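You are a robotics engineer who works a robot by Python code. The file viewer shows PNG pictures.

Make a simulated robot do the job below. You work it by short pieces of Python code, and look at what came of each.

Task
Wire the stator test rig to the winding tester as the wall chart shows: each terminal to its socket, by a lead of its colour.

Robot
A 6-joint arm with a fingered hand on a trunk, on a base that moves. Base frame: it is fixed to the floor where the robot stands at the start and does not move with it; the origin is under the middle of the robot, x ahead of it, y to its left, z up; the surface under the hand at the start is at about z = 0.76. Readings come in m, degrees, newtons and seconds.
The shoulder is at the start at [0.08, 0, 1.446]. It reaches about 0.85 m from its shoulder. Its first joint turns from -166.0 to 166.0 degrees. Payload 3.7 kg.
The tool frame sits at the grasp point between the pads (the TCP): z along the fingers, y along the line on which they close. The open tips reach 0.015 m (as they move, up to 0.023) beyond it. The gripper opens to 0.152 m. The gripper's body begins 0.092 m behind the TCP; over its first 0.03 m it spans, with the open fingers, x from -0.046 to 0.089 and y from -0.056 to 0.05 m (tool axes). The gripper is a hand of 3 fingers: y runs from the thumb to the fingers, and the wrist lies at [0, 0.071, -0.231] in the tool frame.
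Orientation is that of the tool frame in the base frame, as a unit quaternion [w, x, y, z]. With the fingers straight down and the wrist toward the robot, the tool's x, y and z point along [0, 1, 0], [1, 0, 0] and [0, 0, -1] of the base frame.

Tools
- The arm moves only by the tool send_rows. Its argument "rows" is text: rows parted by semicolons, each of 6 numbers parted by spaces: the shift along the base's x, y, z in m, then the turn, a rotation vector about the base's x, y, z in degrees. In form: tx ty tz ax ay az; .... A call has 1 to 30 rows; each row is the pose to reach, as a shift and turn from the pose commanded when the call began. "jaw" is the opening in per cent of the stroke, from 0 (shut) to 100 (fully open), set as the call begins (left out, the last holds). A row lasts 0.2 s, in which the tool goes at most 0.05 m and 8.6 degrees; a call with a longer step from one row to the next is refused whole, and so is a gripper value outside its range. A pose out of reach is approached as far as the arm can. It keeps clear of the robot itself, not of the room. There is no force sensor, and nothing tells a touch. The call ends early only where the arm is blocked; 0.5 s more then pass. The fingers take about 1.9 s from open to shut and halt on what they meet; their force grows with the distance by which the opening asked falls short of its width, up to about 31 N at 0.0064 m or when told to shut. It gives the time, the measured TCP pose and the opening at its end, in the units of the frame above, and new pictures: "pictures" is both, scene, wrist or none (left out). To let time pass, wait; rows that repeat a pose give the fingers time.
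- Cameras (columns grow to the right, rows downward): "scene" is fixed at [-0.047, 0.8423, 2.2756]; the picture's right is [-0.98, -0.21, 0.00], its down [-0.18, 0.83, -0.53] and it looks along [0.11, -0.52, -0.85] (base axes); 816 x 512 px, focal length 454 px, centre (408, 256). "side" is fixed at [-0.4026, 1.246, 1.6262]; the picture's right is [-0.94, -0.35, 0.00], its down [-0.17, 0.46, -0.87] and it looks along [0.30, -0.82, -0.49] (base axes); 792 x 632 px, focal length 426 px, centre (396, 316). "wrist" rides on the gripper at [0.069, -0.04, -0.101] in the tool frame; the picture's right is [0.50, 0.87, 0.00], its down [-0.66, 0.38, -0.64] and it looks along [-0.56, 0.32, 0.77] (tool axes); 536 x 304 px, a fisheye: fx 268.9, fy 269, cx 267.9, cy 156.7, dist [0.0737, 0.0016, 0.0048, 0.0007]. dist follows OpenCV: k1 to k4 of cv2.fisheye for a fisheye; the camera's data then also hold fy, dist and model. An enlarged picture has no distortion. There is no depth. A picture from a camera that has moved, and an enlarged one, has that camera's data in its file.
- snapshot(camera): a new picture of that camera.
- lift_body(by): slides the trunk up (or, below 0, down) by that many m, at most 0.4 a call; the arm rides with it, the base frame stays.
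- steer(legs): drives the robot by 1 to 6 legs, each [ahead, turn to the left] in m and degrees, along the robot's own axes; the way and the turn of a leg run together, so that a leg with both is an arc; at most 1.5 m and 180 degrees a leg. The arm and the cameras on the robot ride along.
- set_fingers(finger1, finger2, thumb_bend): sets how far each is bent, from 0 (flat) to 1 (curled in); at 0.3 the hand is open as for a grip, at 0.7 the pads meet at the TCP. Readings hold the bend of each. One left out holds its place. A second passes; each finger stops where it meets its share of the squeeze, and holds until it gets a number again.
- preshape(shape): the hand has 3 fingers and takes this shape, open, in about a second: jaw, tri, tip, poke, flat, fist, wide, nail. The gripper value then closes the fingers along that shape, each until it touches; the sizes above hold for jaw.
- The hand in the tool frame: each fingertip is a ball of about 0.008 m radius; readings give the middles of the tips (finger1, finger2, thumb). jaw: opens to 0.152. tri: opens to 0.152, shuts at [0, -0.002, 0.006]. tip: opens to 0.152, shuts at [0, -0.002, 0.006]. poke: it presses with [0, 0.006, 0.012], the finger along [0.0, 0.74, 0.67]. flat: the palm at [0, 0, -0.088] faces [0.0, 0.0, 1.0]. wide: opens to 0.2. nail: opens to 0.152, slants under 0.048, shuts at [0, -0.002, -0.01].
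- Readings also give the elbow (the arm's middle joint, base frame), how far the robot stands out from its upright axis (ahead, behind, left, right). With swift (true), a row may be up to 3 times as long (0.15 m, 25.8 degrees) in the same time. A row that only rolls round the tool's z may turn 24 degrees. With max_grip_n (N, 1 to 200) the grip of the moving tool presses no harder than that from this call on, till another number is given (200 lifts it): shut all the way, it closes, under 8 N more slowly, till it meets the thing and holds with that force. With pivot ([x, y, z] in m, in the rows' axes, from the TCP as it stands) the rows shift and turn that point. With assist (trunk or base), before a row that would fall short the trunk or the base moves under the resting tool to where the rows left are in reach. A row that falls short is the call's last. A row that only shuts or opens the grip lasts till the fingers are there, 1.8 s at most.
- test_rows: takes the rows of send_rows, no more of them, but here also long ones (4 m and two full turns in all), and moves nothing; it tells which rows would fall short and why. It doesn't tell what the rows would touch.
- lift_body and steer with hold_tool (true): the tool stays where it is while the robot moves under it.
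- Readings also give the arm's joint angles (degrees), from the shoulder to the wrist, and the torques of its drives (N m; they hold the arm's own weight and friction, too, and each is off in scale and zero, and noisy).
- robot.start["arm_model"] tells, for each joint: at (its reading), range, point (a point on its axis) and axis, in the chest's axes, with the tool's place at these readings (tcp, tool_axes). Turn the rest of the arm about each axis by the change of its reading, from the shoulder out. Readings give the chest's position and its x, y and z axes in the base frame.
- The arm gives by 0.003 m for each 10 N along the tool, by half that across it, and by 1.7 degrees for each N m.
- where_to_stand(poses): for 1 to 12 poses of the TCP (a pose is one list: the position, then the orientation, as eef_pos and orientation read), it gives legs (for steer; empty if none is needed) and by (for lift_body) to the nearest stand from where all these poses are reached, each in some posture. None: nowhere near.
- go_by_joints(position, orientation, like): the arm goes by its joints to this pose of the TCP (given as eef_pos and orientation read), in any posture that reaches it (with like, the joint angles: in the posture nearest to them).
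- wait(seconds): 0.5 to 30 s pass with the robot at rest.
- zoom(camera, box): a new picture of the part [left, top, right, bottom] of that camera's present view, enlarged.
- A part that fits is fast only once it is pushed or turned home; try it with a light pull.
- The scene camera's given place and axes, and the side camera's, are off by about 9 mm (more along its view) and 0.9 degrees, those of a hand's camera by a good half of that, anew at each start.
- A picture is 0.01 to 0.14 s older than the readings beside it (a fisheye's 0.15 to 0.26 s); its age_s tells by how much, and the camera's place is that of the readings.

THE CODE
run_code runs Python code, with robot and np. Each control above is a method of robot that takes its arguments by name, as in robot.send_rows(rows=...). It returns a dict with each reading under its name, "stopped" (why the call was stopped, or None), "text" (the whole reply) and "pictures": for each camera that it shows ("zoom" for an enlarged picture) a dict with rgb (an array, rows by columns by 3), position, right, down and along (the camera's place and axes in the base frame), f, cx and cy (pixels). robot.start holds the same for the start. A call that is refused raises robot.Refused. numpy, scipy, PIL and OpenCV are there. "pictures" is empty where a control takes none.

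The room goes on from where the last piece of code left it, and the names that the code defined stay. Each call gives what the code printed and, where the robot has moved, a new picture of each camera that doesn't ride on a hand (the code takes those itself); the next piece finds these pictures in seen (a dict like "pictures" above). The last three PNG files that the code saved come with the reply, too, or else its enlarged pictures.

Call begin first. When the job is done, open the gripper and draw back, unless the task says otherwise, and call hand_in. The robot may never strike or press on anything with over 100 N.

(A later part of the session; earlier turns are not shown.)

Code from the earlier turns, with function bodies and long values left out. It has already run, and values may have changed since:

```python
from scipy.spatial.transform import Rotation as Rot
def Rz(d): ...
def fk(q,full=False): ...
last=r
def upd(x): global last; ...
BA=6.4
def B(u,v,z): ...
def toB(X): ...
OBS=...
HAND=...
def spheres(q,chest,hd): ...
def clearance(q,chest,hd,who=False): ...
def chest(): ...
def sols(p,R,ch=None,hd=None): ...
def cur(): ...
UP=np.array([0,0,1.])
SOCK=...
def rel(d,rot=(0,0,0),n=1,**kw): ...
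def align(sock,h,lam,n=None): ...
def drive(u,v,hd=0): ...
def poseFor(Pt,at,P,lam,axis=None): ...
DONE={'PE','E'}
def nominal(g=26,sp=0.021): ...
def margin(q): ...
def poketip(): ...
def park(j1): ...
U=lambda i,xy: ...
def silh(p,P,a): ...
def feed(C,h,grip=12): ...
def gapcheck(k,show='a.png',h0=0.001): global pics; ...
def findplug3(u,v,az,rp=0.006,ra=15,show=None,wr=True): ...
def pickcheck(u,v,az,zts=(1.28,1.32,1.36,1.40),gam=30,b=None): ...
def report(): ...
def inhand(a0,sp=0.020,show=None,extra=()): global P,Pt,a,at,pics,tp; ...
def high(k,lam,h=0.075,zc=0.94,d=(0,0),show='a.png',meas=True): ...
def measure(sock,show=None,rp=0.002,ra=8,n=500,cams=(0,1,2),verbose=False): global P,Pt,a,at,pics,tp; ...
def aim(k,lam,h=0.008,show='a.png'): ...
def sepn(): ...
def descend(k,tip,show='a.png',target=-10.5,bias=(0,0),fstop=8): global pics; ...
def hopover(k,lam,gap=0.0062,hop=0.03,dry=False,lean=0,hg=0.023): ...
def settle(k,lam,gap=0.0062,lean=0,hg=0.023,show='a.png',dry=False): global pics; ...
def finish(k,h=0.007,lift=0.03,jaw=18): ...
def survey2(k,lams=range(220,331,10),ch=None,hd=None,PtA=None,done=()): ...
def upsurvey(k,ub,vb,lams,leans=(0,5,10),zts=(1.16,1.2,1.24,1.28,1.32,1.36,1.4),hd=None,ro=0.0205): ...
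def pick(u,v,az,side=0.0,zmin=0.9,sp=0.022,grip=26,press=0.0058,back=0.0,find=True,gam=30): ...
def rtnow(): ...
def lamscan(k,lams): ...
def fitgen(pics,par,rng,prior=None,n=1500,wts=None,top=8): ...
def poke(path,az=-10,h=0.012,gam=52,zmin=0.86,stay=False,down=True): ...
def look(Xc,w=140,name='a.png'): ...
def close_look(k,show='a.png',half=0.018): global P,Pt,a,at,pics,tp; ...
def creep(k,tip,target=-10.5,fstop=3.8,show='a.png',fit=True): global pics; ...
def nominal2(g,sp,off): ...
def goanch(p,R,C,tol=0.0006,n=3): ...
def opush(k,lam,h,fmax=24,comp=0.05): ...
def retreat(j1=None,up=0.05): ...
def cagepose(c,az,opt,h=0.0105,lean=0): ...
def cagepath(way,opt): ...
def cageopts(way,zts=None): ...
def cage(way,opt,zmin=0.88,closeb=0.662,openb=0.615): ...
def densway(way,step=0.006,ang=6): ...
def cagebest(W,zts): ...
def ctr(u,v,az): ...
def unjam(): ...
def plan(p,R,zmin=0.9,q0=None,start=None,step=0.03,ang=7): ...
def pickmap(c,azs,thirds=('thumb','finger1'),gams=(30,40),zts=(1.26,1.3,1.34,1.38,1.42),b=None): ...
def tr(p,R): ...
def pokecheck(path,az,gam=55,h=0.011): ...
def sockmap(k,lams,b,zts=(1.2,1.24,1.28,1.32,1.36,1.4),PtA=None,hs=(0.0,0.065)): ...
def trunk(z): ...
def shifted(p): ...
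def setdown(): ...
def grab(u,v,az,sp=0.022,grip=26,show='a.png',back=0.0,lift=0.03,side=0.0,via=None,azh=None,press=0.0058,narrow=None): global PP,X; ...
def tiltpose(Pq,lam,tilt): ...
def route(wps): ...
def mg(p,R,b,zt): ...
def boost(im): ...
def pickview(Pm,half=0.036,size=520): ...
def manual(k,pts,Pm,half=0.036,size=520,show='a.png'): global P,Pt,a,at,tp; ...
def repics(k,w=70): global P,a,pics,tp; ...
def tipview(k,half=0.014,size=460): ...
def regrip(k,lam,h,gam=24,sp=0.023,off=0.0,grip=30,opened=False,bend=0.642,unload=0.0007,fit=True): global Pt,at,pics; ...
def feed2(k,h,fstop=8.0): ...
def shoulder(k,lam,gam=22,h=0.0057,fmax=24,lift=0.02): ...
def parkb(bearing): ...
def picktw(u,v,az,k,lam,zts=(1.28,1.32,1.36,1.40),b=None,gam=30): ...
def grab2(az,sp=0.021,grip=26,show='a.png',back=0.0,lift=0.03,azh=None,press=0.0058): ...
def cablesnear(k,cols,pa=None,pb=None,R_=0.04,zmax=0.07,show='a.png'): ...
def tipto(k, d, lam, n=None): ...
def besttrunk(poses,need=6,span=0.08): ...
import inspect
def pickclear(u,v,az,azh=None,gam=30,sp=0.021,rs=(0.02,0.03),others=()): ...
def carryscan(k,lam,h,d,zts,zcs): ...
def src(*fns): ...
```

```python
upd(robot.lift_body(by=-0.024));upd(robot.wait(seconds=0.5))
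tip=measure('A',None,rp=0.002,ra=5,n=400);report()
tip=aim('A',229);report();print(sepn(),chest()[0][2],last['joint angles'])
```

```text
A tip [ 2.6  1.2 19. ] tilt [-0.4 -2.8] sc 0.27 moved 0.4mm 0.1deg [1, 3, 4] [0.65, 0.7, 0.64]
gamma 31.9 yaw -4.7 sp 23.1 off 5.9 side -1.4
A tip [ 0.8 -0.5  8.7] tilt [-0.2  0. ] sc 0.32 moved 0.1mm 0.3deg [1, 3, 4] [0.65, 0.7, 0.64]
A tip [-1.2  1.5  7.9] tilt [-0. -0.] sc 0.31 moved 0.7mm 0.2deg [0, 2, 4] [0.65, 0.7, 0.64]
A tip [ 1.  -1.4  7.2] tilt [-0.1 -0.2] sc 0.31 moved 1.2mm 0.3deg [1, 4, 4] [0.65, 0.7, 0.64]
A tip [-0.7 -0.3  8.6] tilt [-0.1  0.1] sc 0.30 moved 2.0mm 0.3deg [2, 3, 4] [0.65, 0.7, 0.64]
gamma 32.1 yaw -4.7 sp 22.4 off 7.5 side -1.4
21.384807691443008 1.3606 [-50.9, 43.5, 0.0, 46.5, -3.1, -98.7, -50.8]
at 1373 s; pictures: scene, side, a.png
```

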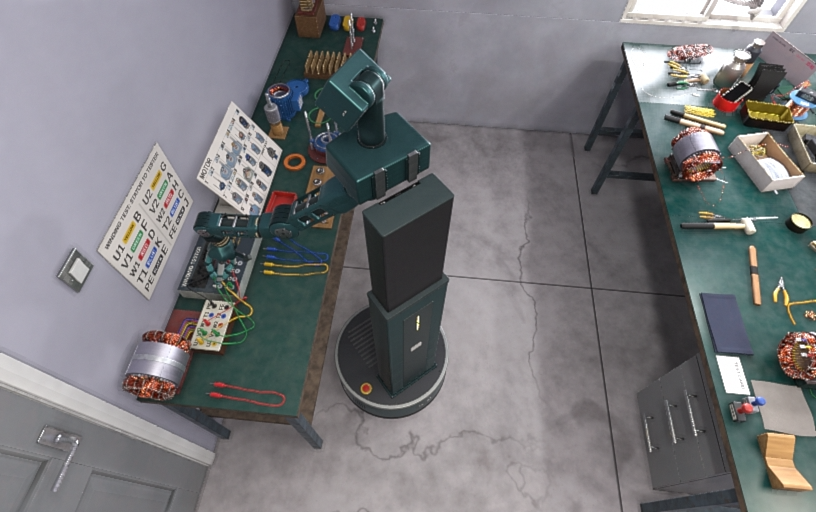

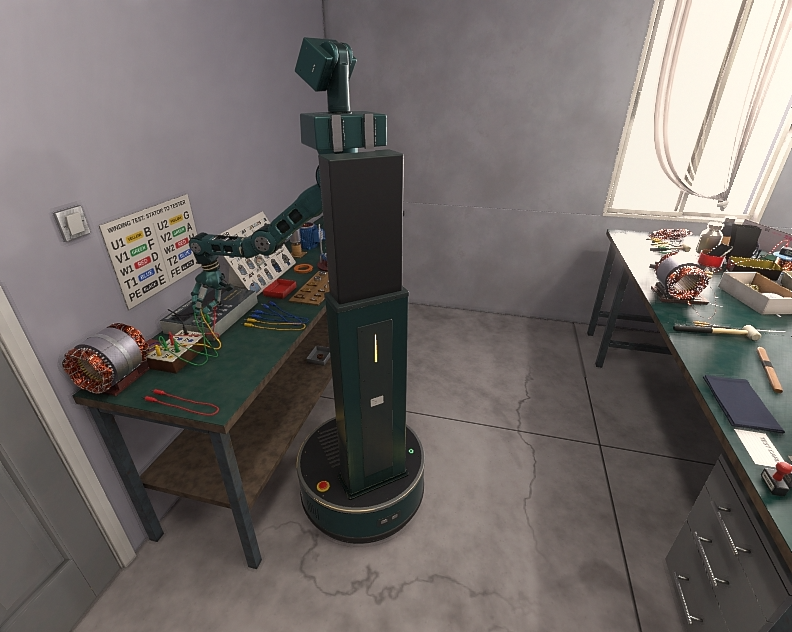

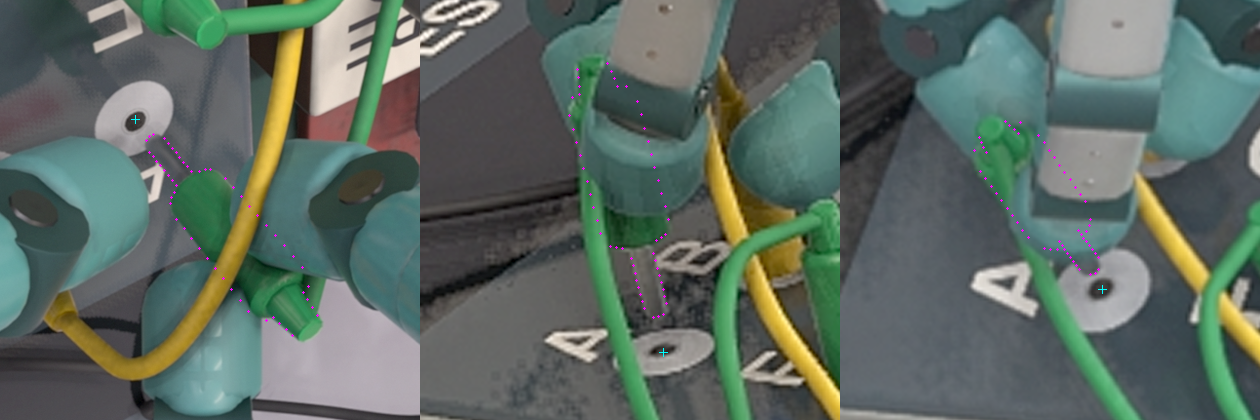

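```python
rel(B(0.0003,0.0002,-0.0052),n=2)
tip=close_look('A')
```

```text
A close tip [-1.1  0.8  3.2] tilt [-0.  -0.1] sc 0.31
at 1374 s; pictures: scene, side, a.png
```

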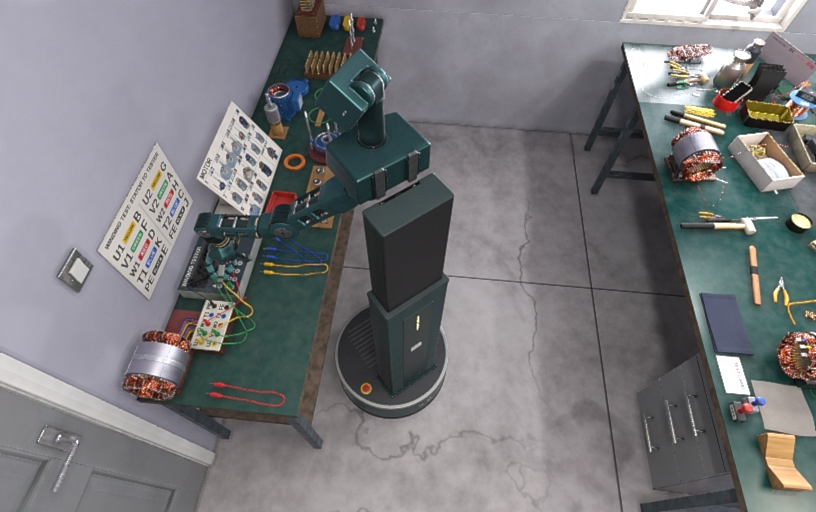

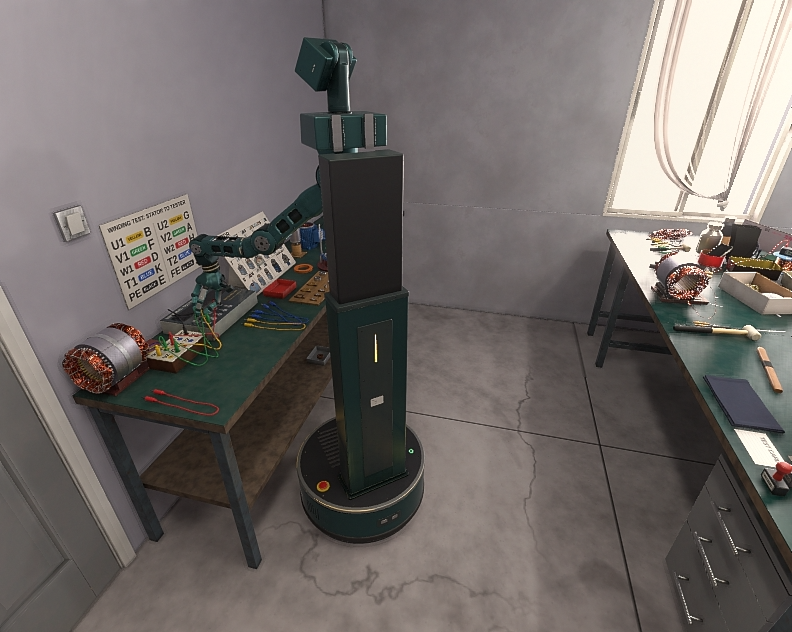

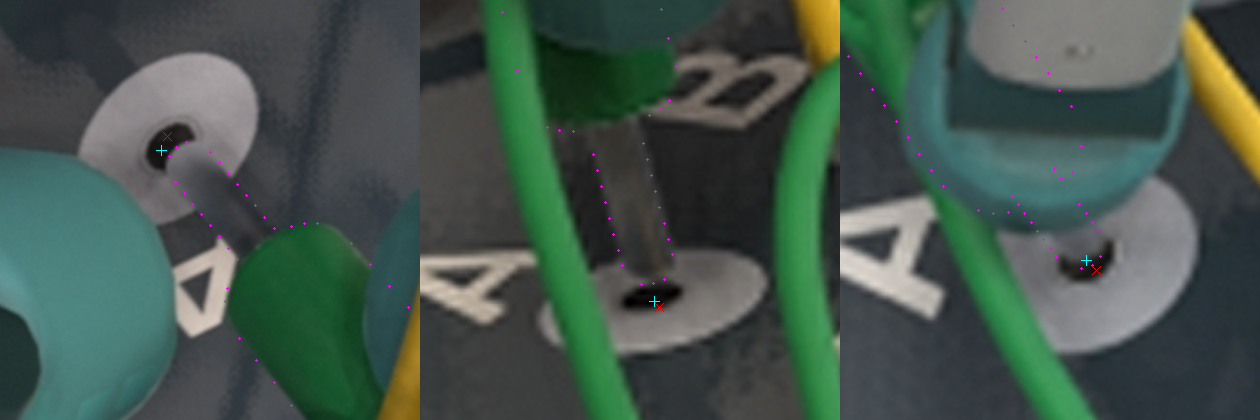

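```python
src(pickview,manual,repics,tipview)
Pm=SOCK['A']+UP*0.005
pickview(Pm)
```

```text
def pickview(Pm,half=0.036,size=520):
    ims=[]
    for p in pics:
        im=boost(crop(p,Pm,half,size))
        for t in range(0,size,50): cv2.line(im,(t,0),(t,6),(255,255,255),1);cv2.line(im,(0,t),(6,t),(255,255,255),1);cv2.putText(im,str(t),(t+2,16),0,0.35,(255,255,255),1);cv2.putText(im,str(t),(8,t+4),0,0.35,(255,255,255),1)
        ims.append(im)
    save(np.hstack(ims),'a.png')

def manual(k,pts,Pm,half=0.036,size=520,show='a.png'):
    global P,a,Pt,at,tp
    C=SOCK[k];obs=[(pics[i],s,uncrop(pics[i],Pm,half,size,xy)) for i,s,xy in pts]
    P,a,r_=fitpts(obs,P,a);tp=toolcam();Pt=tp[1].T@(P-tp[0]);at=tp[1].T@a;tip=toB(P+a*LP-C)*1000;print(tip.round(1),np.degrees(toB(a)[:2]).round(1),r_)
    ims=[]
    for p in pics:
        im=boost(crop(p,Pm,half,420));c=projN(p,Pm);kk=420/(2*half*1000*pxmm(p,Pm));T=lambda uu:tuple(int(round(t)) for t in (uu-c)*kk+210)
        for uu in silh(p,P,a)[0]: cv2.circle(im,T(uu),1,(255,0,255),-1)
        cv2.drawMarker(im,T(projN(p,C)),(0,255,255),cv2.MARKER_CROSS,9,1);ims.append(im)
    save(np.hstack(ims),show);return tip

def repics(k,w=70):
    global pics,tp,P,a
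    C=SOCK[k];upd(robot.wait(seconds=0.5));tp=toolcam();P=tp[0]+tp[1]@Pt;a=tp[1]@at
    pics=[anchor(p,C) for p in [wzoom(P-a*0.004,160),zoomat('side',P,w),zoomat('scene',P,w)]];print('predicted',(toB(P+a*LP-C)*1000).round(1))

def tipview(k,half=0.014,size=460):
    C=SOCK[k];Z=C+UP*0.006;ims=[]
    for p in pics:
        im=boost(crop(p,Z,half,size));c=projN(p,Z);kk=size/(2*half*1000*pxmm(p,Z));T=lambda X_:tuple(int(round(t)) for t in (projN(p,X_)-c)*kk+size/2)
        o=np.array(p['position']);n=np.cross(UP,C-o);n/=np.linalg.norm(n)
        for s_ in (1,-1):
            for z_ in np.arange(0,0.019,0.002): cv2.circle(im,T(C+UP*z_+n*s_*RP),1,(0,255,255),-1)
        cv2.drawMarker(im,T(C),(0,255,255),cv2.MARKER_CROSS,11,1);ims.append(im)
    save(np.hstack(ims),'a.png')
at 1374 s; pictures: a.png
```

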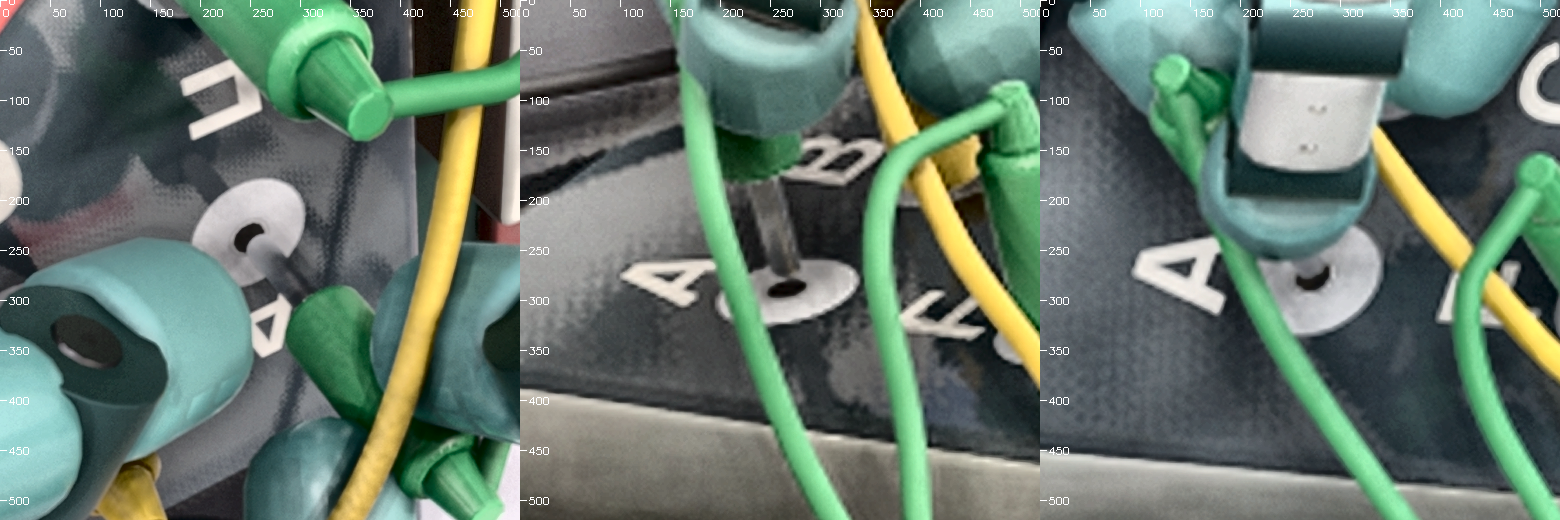

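```python
h=creep('A',np.array([-0.3,0.0,3.0]),target=-5,fstop=3.2)
```

```text
creep ['0.5/-0.1N/21.4', '-1.1/0.3N/21.4', '-3.9/0.2N/21.4', '-4.2/2.8N/21.4']
gap 13.3 [-0.8  0.8] 0.25
at 1378 s; pictures: scene, side, a.png
```

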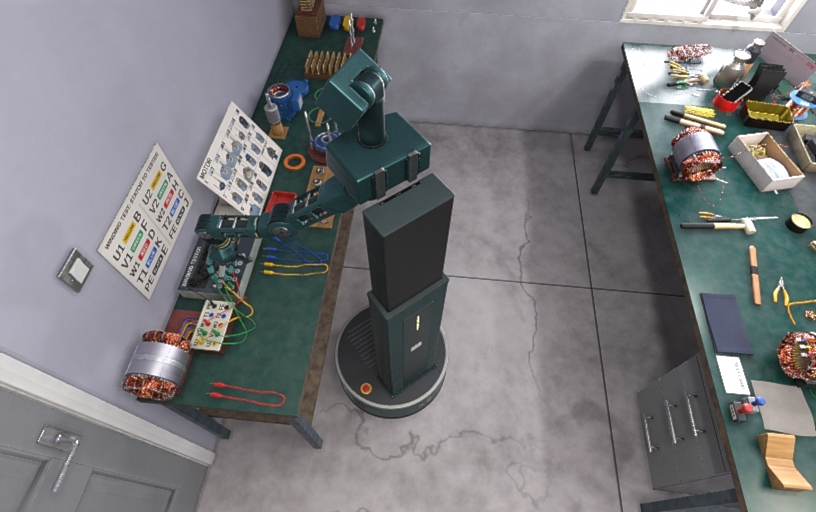

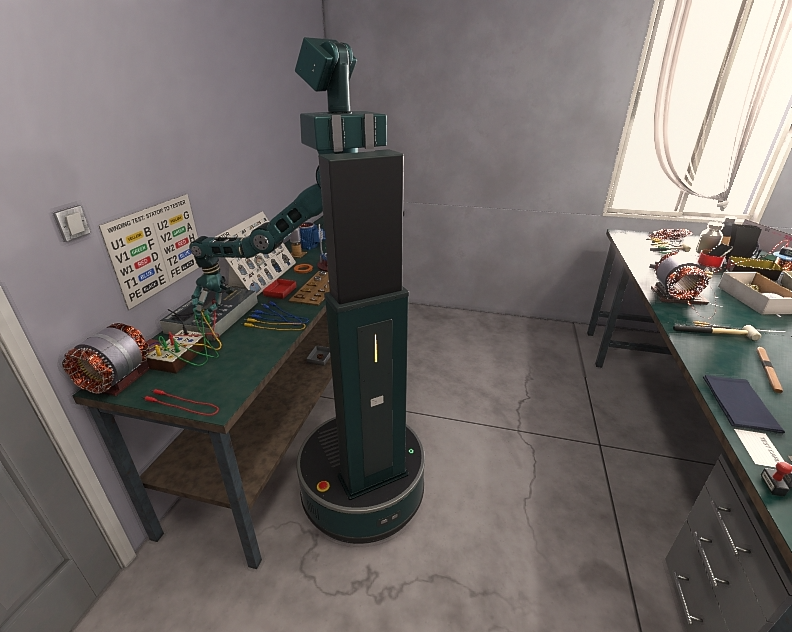

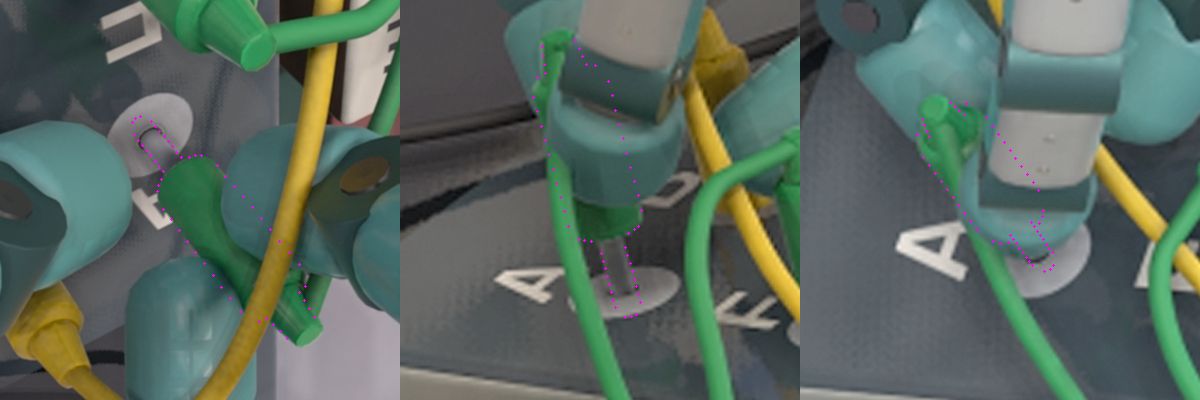

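```python
h=regrip('A',229,h,gam=26,sp=0.022);print(h,sepn())
```

```text
gap 13.6 [-1.7 -2.9] 0.29
clear (6.7, 'B') (6.0, 'tester') 8.5
goanch [ 1.2  0.3 -1.6] 1
[0.67, 0.66, 0.64] sep 23.0
0.01358344611342836 22.969762732775454
at 1386 s; pictures: scene, side, b.png
```

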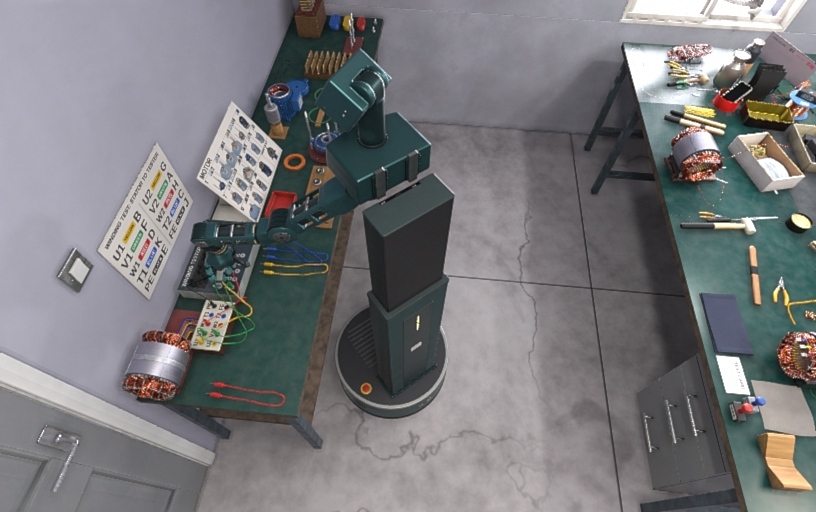

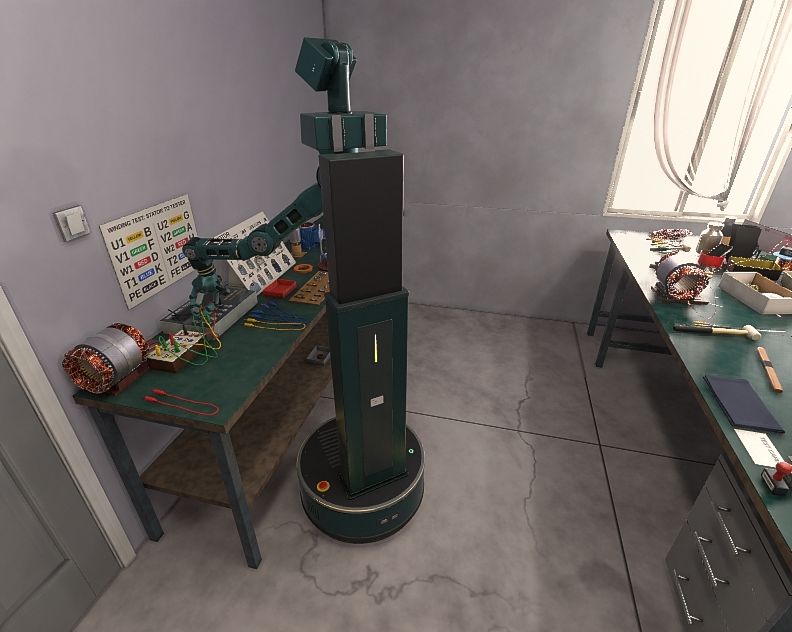

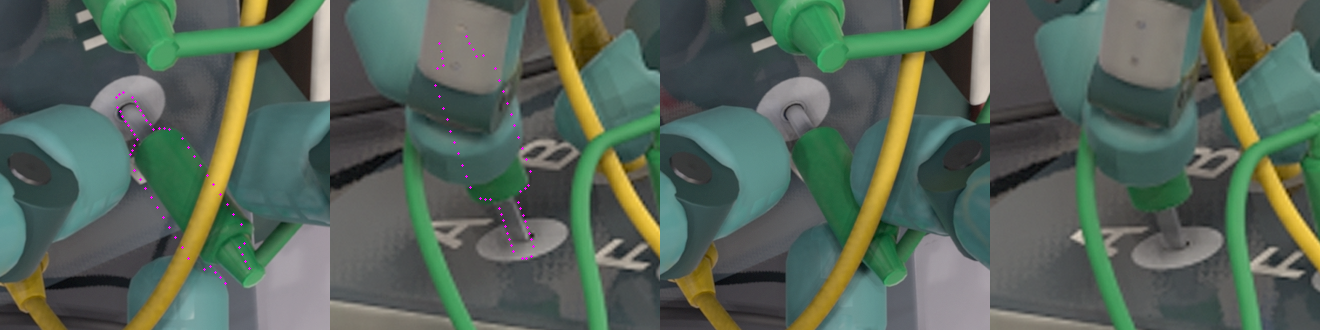

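```python
h=feed2('A',h);print(h)
g=gapcheck('A',h0=h)
```

```text
feed ['-2.9/0.0N/23.0', '-4.2/1.1N/23.0', '-6.3/2.5N/23.0', '-7.4/6.2N/23.0', '-9.0/8.5N/23.0']
0.004575150095393148
A gap 5.7 [-0.5 -1.5] 0.15
at 1391 s; pictures: scene, side, a.png
```

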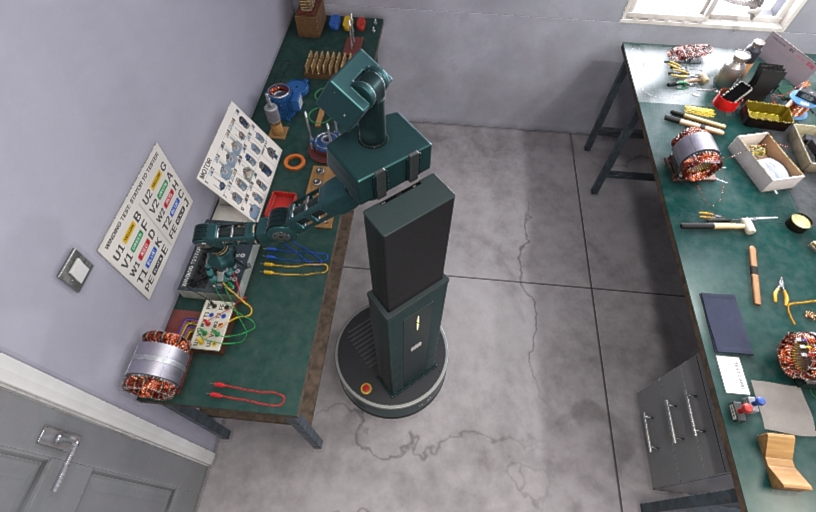

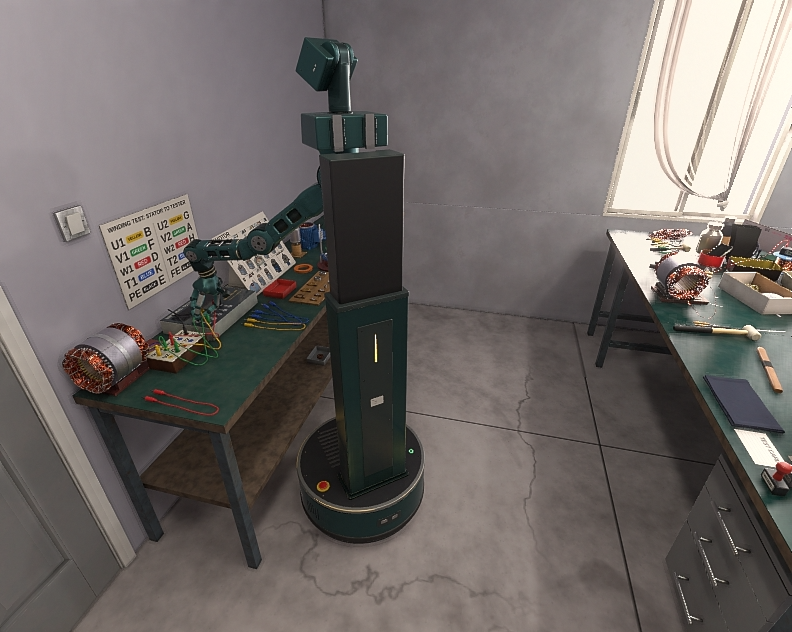

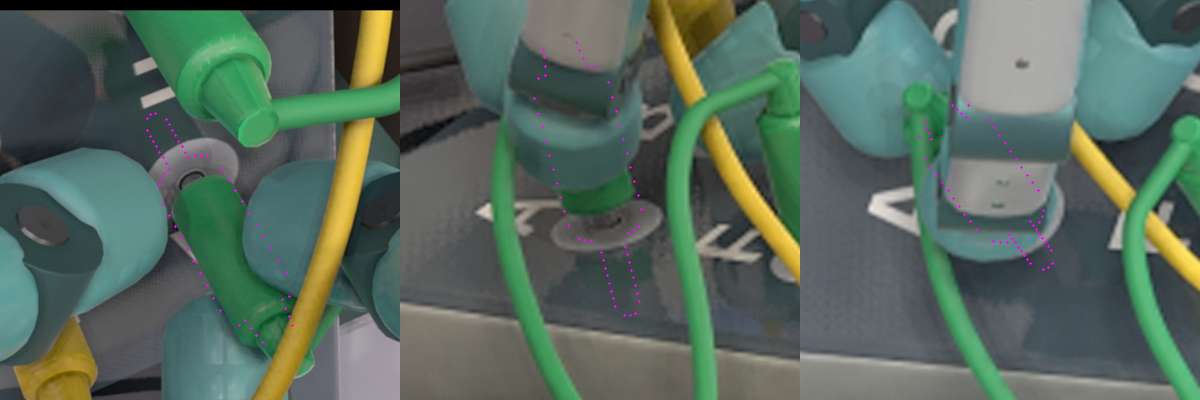

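```python
r=shoulder('A',229)
```

```text
trunk 1.342 [-55.0, 44.2, 0.0, 45.4, -9.3, -99.4, -43.7]
clear (6.7, 'B') (6.6, 'B') 10.4
goanch [1.  0.2 0.3] 1
[0.7, 0.71, 0.64] sep 14.5
3:7N/-0.6/-0.8/14.4 6:12N/-0.6/-0.1/12.8 9:11N/-4.4/-0.0/14.1 12:15N/-5.1/0.1/14.1 15:23N/-5.3/0.3/13.2 18:28N/-6.4/0.7/14.7 21:34N/-5.6/0.6/13.2
drop 3.8, unloaded F 5.9 z -4.0 [[0.0069, 0.0034, 0.0066], [-0.0056, 0.003, 0.0074], [-0.0001, -0.0184, 0.0054]]
A gap 0.1 [0.3 0.6] 0.24
at 1411 s; pictures: scene, side, b.png, a.png
```

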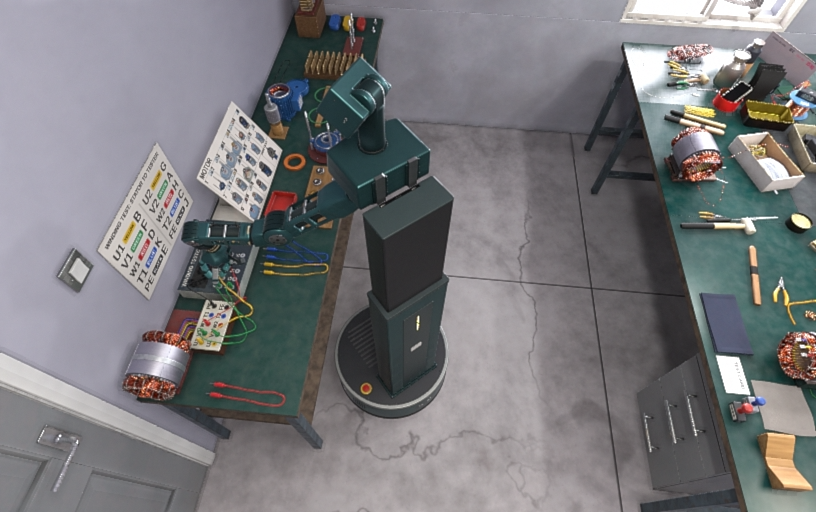

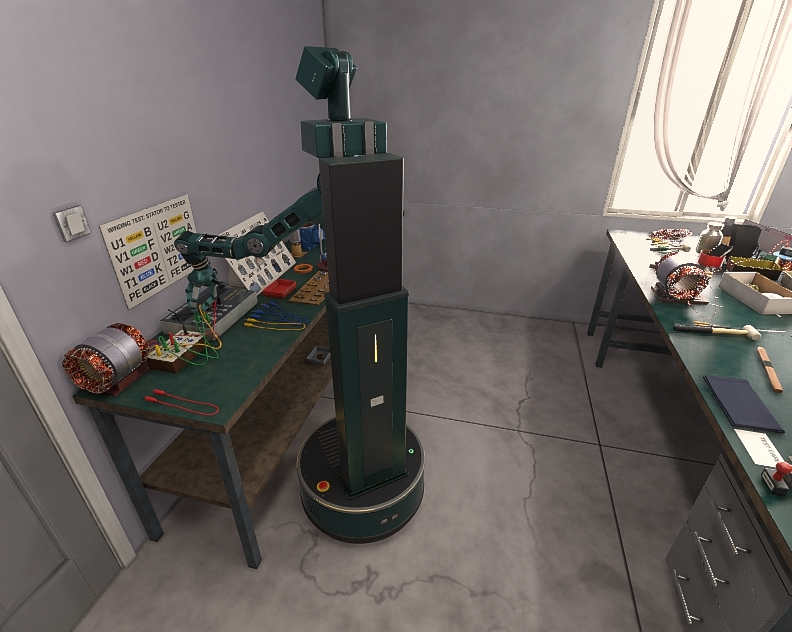

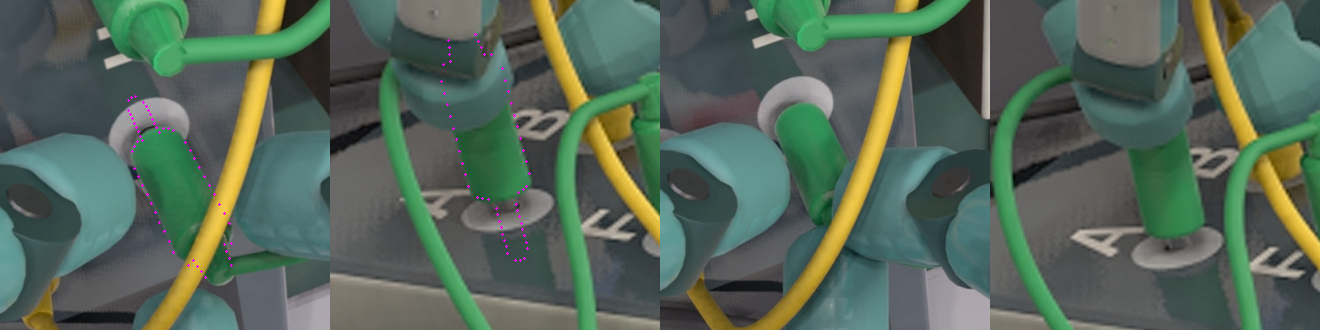

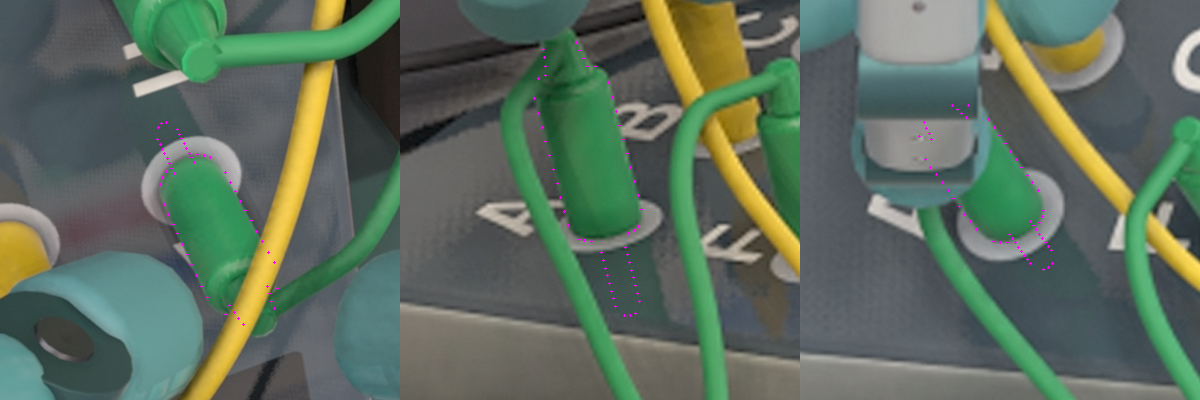

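```python
DONE.add('A')
upd(robot.lift_body(by=0.06))
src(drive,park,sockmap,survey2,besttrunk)
for vb in (0.088,0.03,0.0,-0.03,-0.06):
    print(vb);picktw(0.6664,0.0178,-2,'U2',245,zts=(1.24,1.28,1.32,1.36),b=(0.18,vb,-48.8))
```

```text
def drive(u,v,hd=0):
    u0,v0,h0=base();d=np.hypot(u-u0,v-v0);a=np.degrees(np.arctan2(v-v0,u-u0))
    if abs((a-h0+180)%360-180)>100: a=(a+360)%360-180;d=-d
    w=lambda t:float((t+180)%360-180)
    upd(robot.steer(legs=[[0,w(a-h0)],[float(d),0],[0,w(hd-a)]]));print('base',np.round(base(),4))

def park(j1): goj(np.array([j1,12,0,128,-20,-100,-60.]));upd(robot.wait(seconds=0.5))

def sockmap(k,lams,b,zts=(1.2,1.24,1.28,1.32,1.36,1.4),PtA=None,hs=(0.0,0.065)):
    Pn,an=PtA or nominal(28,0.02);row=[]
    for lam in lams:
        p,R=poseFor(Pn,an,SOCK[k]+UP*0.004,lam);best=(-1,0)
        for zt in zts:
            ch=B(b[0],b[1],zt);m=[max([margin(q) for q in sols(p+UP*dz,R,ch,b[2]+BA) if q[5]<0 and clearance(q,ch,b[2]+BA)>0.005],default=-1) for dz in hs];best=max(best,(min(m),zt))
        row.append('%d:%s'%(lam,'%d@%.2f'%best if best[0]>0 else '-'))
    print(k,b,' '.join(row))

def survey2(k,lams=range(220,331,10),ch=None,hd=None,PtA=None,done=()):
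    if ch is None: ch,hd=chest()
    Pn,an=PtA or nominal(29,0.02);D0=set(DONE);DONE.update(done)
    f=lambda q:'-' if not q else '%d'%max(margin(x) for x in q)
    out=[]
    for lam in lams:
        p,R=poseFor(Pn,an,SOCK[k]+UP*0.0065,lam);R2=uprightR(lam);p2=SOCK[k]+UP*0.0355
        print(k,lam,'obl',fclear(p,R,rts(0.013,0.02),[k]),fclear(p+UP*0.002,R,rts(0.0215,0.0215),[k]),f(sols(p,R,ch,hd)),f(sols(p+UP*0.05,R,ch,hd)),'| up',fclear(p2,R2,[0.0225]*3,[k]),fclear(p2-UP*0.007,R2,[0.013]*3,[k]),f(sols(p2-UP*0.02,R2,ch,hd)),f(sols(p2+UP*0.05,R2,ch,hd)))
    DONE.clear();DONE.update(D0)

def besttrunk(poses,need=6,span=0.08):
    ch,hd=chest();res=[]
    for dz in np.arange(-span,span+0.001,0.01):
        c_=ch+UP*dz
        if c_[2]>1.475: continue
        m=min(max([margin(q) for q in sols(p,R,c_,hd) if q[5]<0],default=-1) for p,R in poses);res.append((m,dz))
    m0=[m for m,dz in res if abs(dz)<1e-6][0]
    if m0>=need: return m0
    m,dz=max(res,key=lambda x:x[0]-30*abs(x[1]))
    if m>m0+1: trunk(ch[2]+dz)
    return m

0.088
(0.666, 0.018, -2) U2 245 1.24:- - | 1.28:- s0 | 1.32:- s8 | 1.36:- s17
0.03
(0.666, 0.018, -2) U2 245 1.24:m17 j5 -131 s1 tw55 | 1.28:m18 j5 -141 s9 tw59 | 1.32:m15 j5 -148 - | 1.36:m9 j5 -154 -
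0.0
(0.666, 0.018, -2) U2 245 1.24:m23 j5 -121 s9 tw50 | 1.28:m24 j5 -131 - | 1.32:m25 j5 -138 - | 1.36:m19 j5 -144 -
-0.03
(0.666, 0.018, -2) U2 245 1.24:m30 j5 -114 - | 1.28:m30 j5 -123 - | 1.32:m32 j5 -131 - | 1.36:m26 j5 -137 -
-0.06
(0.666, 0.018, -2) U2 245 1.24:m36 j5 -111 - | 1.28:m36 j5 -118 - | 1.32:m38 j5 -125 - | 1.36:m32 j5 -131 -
at 1412 s; pictures: scene, side
```

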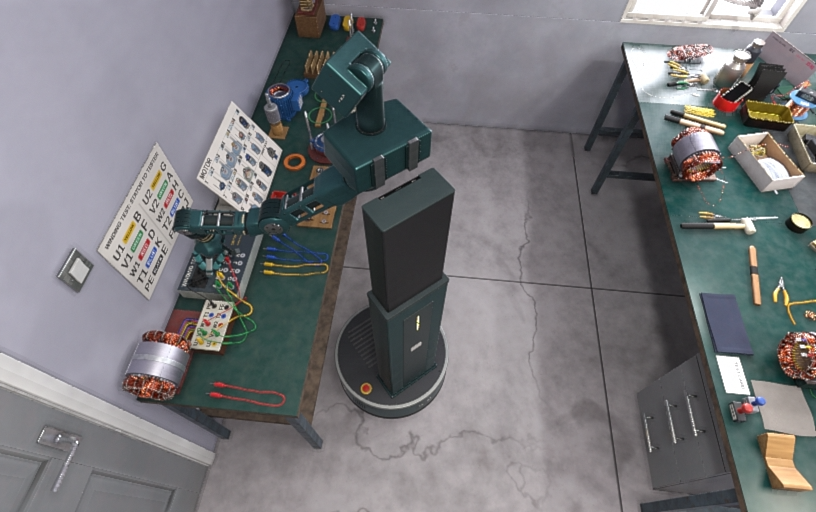

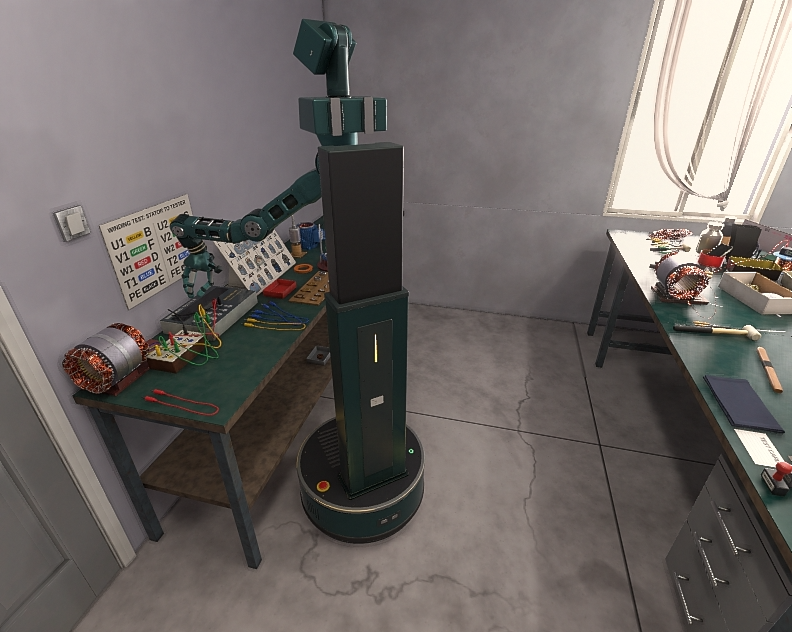

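```python
for b in [(0.18,0.088,-75),(0.18,0.088,-90),(0.18,0.05,-60),(0.18,0.04,-50),(0.18,0.03,-48.8)]:
    print(b);picktw(0.6664,0.0178,-6,'U2',235,zts=(1.24,1.28,1.32),b=b)
for b in [(0.18,0.088,-48.8),(0.18,0.04,-50),(0.18,0.04,-20),(0.18,0.04,0),(0.18,0.03,-48.8)]:
    sockmap('U2',(225,230,235,240,250),b,zts=np.arange(1.22,1.42,0.02),hs=(0,0.045))
survey2('U2',range(215,256,5))
```

```text
(0.18, 0.088, -75)
(0.666, 0.018, -6) U2 235 1.24:m26 j5 -137 s1 tw49 | 1.28:m15 j5 -148 s9 tw53 | 1.32:m8 j5 -155 -
(0.18, 0.088, -90)
(0.666, 0.018, -6) U2 235 1.24:m26 j5 -137 s0 tw46 | 1.28:m15 j5 -148 - | 1.32:m8 j5 -155 -
(0.18, 0.05, -60)
(0.666, 0.018, -6) U2 235 1.24:m26 j5 -124 s0 tw46 | 1.28:m27 j5 -135 s8 tw51 | 1.32:m21 j5 -142 -
(0.18, 0.04, -50)
(0.666, 0.018, -6) U2 235 1.24:m20 j5 -123 - | 1.28:m21 j5 -133 s5 tw51 | 1.32:m23 j5 -140 s12 tw56
(0.18, 0.03, -48.8)
(0.666, 0.018, -6) U2 235 1.24:m21 j5 -120 - | 1.28:m22 j5 -130 s6 tw50 | 1.32:m24 j5 -138 s8 tw55
U2 (0.18, 0.088, -48.8) 225:- 230:- 235:- 240:- 250:-
U2 (0.18, 0.04, -50) 225:- 230:- 235:- 240:- 250:-
U2 (0.18, 0.04, -20) 225:- 230:- 235:- 240:- 250:-
U2 (0.18, 0.04, 0) 225:- 230:- 235:- 240:- 250:-
U2 (0.18, 0.03, -48.8) 225:- 230:- 235:- 240:- 250:-
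U2 215 obl (1.3, 'V2') (3.2, 'V2') - 17 | up (6.5, 'U1') (10.1, 'U1') - -
U2 220 obl (2.3, 'V2') (5.2, 'V2') - 16 | up (4.6, 'U1') (8.3, 'U1') - -
U2 225 obl (3.6, 'V2') (5.6, 'rig') - 15 | up (3.0, 'U1') (6.7, 'U1') - -
U2 230 obl (4.3, 'rig') (5.6, 'rig') - 13 | up (1.7, 'U1') (5.5, 'U1') - -
U2 235 obl (4.3, 'V2') (4.7, 'V2') - 11 | up (0.9, 'U1') (4.7, 'U1') - -
U2 240 obl (1.5, 'V2') (1.8, 'V2') - 8 | up (0.6, 'U1') (3.4, 'V2') - -
U2 245 obl (-1.4, 'V2') (-1.1, 'V2') - 3 | up (-1.2, 'V2') (1.8, 'V2') - -
U2 250 obl (-4.3, 'V2') (-4.0, 'V2') - - | up (-3.4, 'V2') (0.4, 'V2') - -
U2 255 obl (-7.2, 'V2') (-7.0, 'V2') - - | up (-5.5, 'V2') (-0.9, 'V2') - -
at 1412 s; pictures: none, as the robot has not moved
```

```python
Pn,an=nominal(29,0.021)
for b in [(0.18,0.088,-48.8),(0.18,0.05,-55),(0.18,0.05,-20)]:
  for zt in (1.28,1.31,1.34):
    ch=B(b[0],b[1],zt);row=[]
    for dz in (0.004,0.06):
        p,R=poseFor(Pn,an,SOCK['U2']+UP*dz,230)
        row.append([(q.round().astype(int).tolist(),round(margin(q)),[round(x,3) if not isinstance(x,str) else x for x in clearance(q,ch,b[2]+BA,True)]) for q in sols(p,R,ch,b[2]+BA) if q[5]<0])
    print(b,zt,row)
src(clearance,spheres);print(HAND)
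```

```text
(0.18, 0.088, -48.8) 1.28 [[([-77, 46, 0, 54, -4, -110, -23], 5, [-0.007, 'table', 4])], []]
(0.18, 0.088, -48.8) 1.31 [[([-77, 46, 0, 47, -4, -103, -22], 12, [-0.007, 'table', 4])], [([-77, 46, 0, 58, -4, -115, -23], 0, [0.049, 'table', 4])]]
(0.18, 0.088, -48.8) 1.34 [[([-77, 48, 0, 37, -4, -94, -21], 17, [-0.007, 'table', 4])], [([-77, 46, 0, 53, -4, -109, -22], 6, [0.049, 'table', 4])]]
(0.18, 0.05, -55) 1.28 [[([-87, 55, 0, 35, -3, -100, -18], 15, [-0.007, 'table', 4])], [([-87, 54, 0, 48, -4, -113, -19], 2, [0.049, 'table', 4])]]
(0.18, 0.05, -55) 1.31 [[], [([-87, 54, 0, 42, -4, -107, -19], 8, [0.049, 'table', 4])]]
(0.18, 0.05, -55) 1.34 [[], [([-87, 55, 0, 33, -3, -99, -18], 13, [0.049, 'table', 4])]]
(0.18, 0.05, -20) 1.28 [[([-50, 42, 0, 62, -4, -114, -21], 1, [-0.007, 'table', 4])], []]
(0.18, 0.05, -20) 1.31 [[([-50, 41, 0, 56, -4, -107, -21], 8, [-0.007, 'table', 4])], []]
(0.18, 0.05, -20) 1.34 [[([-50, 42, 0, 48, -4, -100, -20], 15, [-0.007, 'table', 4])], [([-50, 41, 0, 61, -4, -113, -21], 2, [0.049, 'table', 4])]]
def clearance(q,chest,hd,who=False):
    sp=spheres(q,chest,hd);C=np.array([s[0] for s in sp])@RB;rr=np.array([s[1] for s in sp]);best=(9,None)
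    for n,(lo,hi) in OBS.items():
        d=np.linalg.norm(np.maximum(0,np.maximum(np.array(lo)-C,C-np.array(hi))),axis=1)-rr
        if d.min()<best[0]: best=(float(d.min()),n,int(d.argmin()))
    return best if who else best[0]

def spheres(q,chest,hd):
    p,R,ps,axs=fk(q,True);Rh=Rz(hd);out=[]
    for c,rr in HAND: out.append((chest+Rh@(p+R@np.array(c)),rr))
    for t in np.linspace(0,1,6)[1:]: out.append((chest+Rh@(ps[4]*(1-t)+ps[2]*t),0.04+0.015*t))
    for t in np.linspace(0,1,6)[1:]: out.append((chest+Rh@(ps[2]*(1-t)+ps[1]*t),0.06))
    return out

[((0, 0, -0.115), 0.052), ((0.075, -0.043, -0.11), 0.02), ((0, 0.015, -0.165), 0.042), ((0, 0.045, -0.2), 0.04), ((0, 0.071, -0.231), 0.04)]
at 1412 s; pictures: none, as the robot has not moved
```

```python
p,R=poseFor(Pn,an,SOCK['U2']+UP*0.004,230)
print(toB(p),toB(p+R@np.array([0,0.071,-0.231])),Pn,an)
ch=B(0.18,0.088,1.31);q=[q for q in sols(p,R,ch,-48.8+BA) if q[5]<0][0]
print([(toB(s[0]).round(3).tolist(),s[1]) for s in spheres(q,ch,-48.8+BA)])
print(OBS['table'])
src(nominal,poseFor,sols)
```

```text
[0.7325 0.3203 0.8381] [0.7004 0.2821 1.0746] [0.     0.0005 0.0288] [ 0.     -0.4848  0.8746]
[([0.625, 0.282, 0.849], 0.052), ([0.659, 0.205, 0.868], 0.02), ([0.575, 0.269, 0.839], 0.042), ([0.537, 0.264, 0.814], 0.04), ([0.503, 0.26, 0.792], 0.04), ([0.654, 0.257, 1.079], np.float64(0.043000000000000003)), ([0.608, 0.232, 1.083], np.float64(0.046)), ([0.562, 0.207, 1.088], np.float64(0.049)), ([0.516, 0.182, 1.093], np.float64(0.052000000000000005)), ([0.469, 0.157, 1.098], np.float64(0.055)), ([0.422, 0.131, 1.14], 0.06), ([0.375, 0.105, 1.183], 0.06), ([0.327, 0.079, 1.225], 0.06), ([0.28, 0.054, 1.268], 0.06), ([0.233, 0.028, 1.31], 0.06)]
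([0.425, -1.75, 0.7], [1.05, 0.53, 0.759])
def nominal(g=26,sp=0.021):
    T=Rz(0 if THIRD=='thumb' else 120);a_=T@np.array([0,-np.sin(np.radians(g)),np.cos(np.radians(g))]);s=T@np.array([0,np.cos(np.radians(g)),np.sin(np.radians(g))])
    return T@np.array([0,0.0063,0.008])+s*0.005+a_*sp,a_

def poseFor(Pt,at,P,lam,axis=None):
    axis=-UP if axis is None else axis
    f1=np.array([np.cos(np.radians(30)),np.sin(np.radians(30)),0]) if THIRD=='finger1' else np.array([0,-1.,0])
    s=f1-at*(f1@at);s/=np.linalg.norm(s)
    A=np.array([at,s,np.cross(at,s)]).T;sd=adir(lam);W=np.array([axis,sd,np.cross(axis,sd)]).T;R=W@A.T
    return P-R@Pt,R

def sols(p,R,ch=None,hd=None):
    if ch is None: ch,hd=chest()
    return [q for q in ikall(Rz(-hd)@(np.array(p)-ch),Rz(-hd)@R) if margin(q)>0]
at 1412 s; pictures: none, as the robot has not moved
```

```python
am=robot.start['arm_model']
R0=np.array(am['tool_axes']).T
ch,hd=chest();pp_,RR_=fk(np.array(last['joint angles']));pc_,Rc_=cur()
print((ch+Rz(hd)@pp_-pc_)*1000,np.degrees(Rot.from_matrix(Rz(hd)@RR_@Rc_.T).as_rotvec()))
import dis,types
def gl(code):
    s={i.argval for i in dis.get_instructions(code) if i.opname=='LOAD_GLOBAL'}
    for k_ in code.co_consts:
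        if isinstance(k_,types.CodeType): s|=gl(k_)
    return s
use={}
for nm_,fn_ in list(globals().items()):
    if isinstance(fn_,types.FunctionType) and fn_.__globals__ is globals():
        for g_ in gl(fn_.__code__):
            if g_ in globals() and not callable(globals()[g_]) and not isinstance(globals()[g_],types.ModuleType): use.setdefault(g_,[]).append(nm_)
print({k_:v_[:4] for k_,v_ in use.items()})
```

```text
[ 0.0766 -0.9762 -1.3355] [-0.0374 -0.0249 -0.1325]
{'PT': ['fk'], 'JI': ['fk', 'ik1', 'margin', 'force'], 'R0': ['fk'], 'AT': ['fk'], 'TCP0': ['fk'], 'AX': ['fk'], 'RG': ['margin', '_margin0'], 'RZ0': ['ikall'], 'robot': ['fingers', 'zoomat', 'follow', 'wz'], 'S': ['zoomat', '_zoomat'], 'FX': ['zoomat'], 'RB': ['B', 'toB', 'clearance', 'viewposes'], 'HAND': ['spheres', 'fclear'], 'OBS': ['clearance', 'fclear', 'pickclear'], 'last': ['chest', 'cur', 'check', 'jmove'], 'CP': ['viewposes'], 'CR': ['viewposes'], 'UP': ['pickpose', 'inspose', 'poseFor', 'align'], 'RS': ['findsock', 'anchor'], 'BA': ['grid', 'base', 'stand', 'pickcheck'], 'NAMES': ['grid'], 'views': ['resid'], 'SOCK': ['f', 'anchor', 'measure', 'align'], 'ob': ['f'], 'zp': ['f'], 'DW': ['wzoom', 'toolanch'], 'CPn': ['toolcam', 'toolanch'], 'CRn': ['toolcam', 'toolanch'], 'RR1': ['silh'], 'RP': ['silh', 'tipview'], 'LB': ['silh'], 'RR0': ['silh'], 'LP': ['silh', 'measure', 'align', 'over'], 'RBD': ['silh'], 'THIRD': ['poseFor', 'setf', 'pinchmid', 'inhand'], 'Pt': ['measure', 'align', 'over', 'high'], 'P': ['measure', 'inhand', 'enter', 'close_look'], 'pics': ['measure', 'inhand', 'enter', 'U'], 'a': ['measure', 'inhand', 'enter', 'aim'], 'tp': ['measure', 'align', 'inhand', 'enter'], 'at': ['measure', 'align', 'plancarry', 'over'], 'DONE': ['fclear', 'survey2', 'cablesnear'], 'PP': ['hover',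 'grab', 'grab2'], 'X': ['hover', 'grab', 'grab2'], 'SURF': ['hover', 'grab', 'poke', 'findplug3'], 'ZP': ['findplug', 'cable3d', 'pickclear'], 'ZT': ['cable3d'], 'Pm': ['U'], 'DELTA': ['shifted']}
at 1412 s; pictures: none, as the robot has not moved
```

```python
for b in [(0.18,0.088,-48.8),(0.18,0.088,-60),(0.18,0.05,-55),(0.18,0.04,-50),(0.18,0.04,-30)]:
    sockmap('U2',(225,230,235,240),b,zts=np.arange(1.22,1.42,0.02),hs=(0,0.045))
for b in [(0.18,0.088,-70),(0.18,0.088,-80),(0.18,0.05,-55),(0.18,0.04,-50)]:
    print(b);pickcheck(0.6664,0.0178,-5,zts=(1.24,1.28),b=b)
look(B(0.66,-0.04,0.77),130,'a.png')
```

```text
U2 (0.18, 0.088, -48.8) 225:8@1.34 230:8@1.34 235:10@1.34 240:7@1.34
U2 (0.18, 0.088, -60) 225:7@1.32 230:5@1.32 235:6@1.30 240:7@1.30
U2 (0.18, 0.05, -55) 225:3@1.28 230:4@1.28 235:5@1.28 240:4@1.28
U2 (0.18, 0.04, -50) 225:3@1.28 230:4@1.28 235:5@1.28 240:6@1.28
U2 (0.18, 0.04, -30) 225:7@1.34 230:8@1.34 235:9@1.34 240:8@1.34
(0.18, 0.088, -70)
1.24 [[([-78, -14, 0, 98, -143, -21, -37], 21, 0.027), ([-78, -14, 0, 98, 37, 21, 143], 28, 0.027)], [([-78, -16, 0, 112, -108, -13, -74], 27, 0.087), ([-78, -16, 0, 112, 72, 13, 106], 27, 0.087)]]
1.28 [[([-78, -12, 0, 87, -153, -29, -26], 11, 0.027), ([-78, -12, 0, 87, 27, 29, 154], 18, 0.027)], [([-78, -15, 0, 103, -135, -18, -46], 27, 0.087), ([-78, -15, 0, 103, 45, 18, 134], 27, 0.087)]]
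(0.18, 0.088, -80)
1.24 [[([-88, -12, 0, 96, -141, -21, -39], 23, 0.027), ([-88, -12, 0, 96, 39, 21, 141], 31, 0.027)], [([-88, -14, 0, 110, -106, -13, -76], 34, 0.087), ([-88, -14, 0, 110, 74, 13, 104], 34, 0.087)]]
1.28 [[([-88, -10, 0, 85, -152, -28, -27], 12, 0.027), ([-88, -10, 0, 85, 28, 28, 153], 19, 0.027)], [([-88, -13, 0, 101, -133, -18, -48], 31, 0.087), ([-88, -13, 0, 101, 47, 18, 132], 35, 0.087)]]
(0.18, 0.05, -55)
1.24 [[([-72, -16, 0, 99, -128, -28, -52], 23, 0.027), ([-72, -16, 0, 99, 52, 28, 128], 23, 0.027)], [([-72, -18, 0, 113, -103, -22, -80], 22, 0.087), ([-72, -18, 0, 113, 77, 22, 100], 22, 0.087)]]
1.28 [[([-72, -14, 0, 88, -139, -34, -40], 25, 0.027), ([-72, -14, 0, 88, 41, 34, 140], 21, 0.027)], [([-72, -17, 0, 104, -121, -25, -60], 22, 0.087), ([-72, -17, 0, 104, 59, 25, 120], 22, 0.087)]]
(0.18, 0.04, -50)
1.24 [[([-69, -17, 0, 100, -126, -30, -55], 21, 0.027), ([-69, -17, 0, 100, 54, 30, 125], 21, 0.027)], [([-69, -18, 0, 114, -102, -24, -81], 20, 0.087), ([-69, -18, 0, 114, 78, 24, 99], 20, 0.087)]]
1.28 [[([-69, -15, 0, 89, -136, -35, -43], 23, 0.027), ([-69, -15, 0, 89, 44, 35, 137], 20, 0.027)], [([-69, -18, 0, 105, -119, -27, -62], 20, 0.087), ([-69, -18, 0, 105, 61, 27, 118], 20, 0.087)]]
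at 1412 s; pictures: a.png
```

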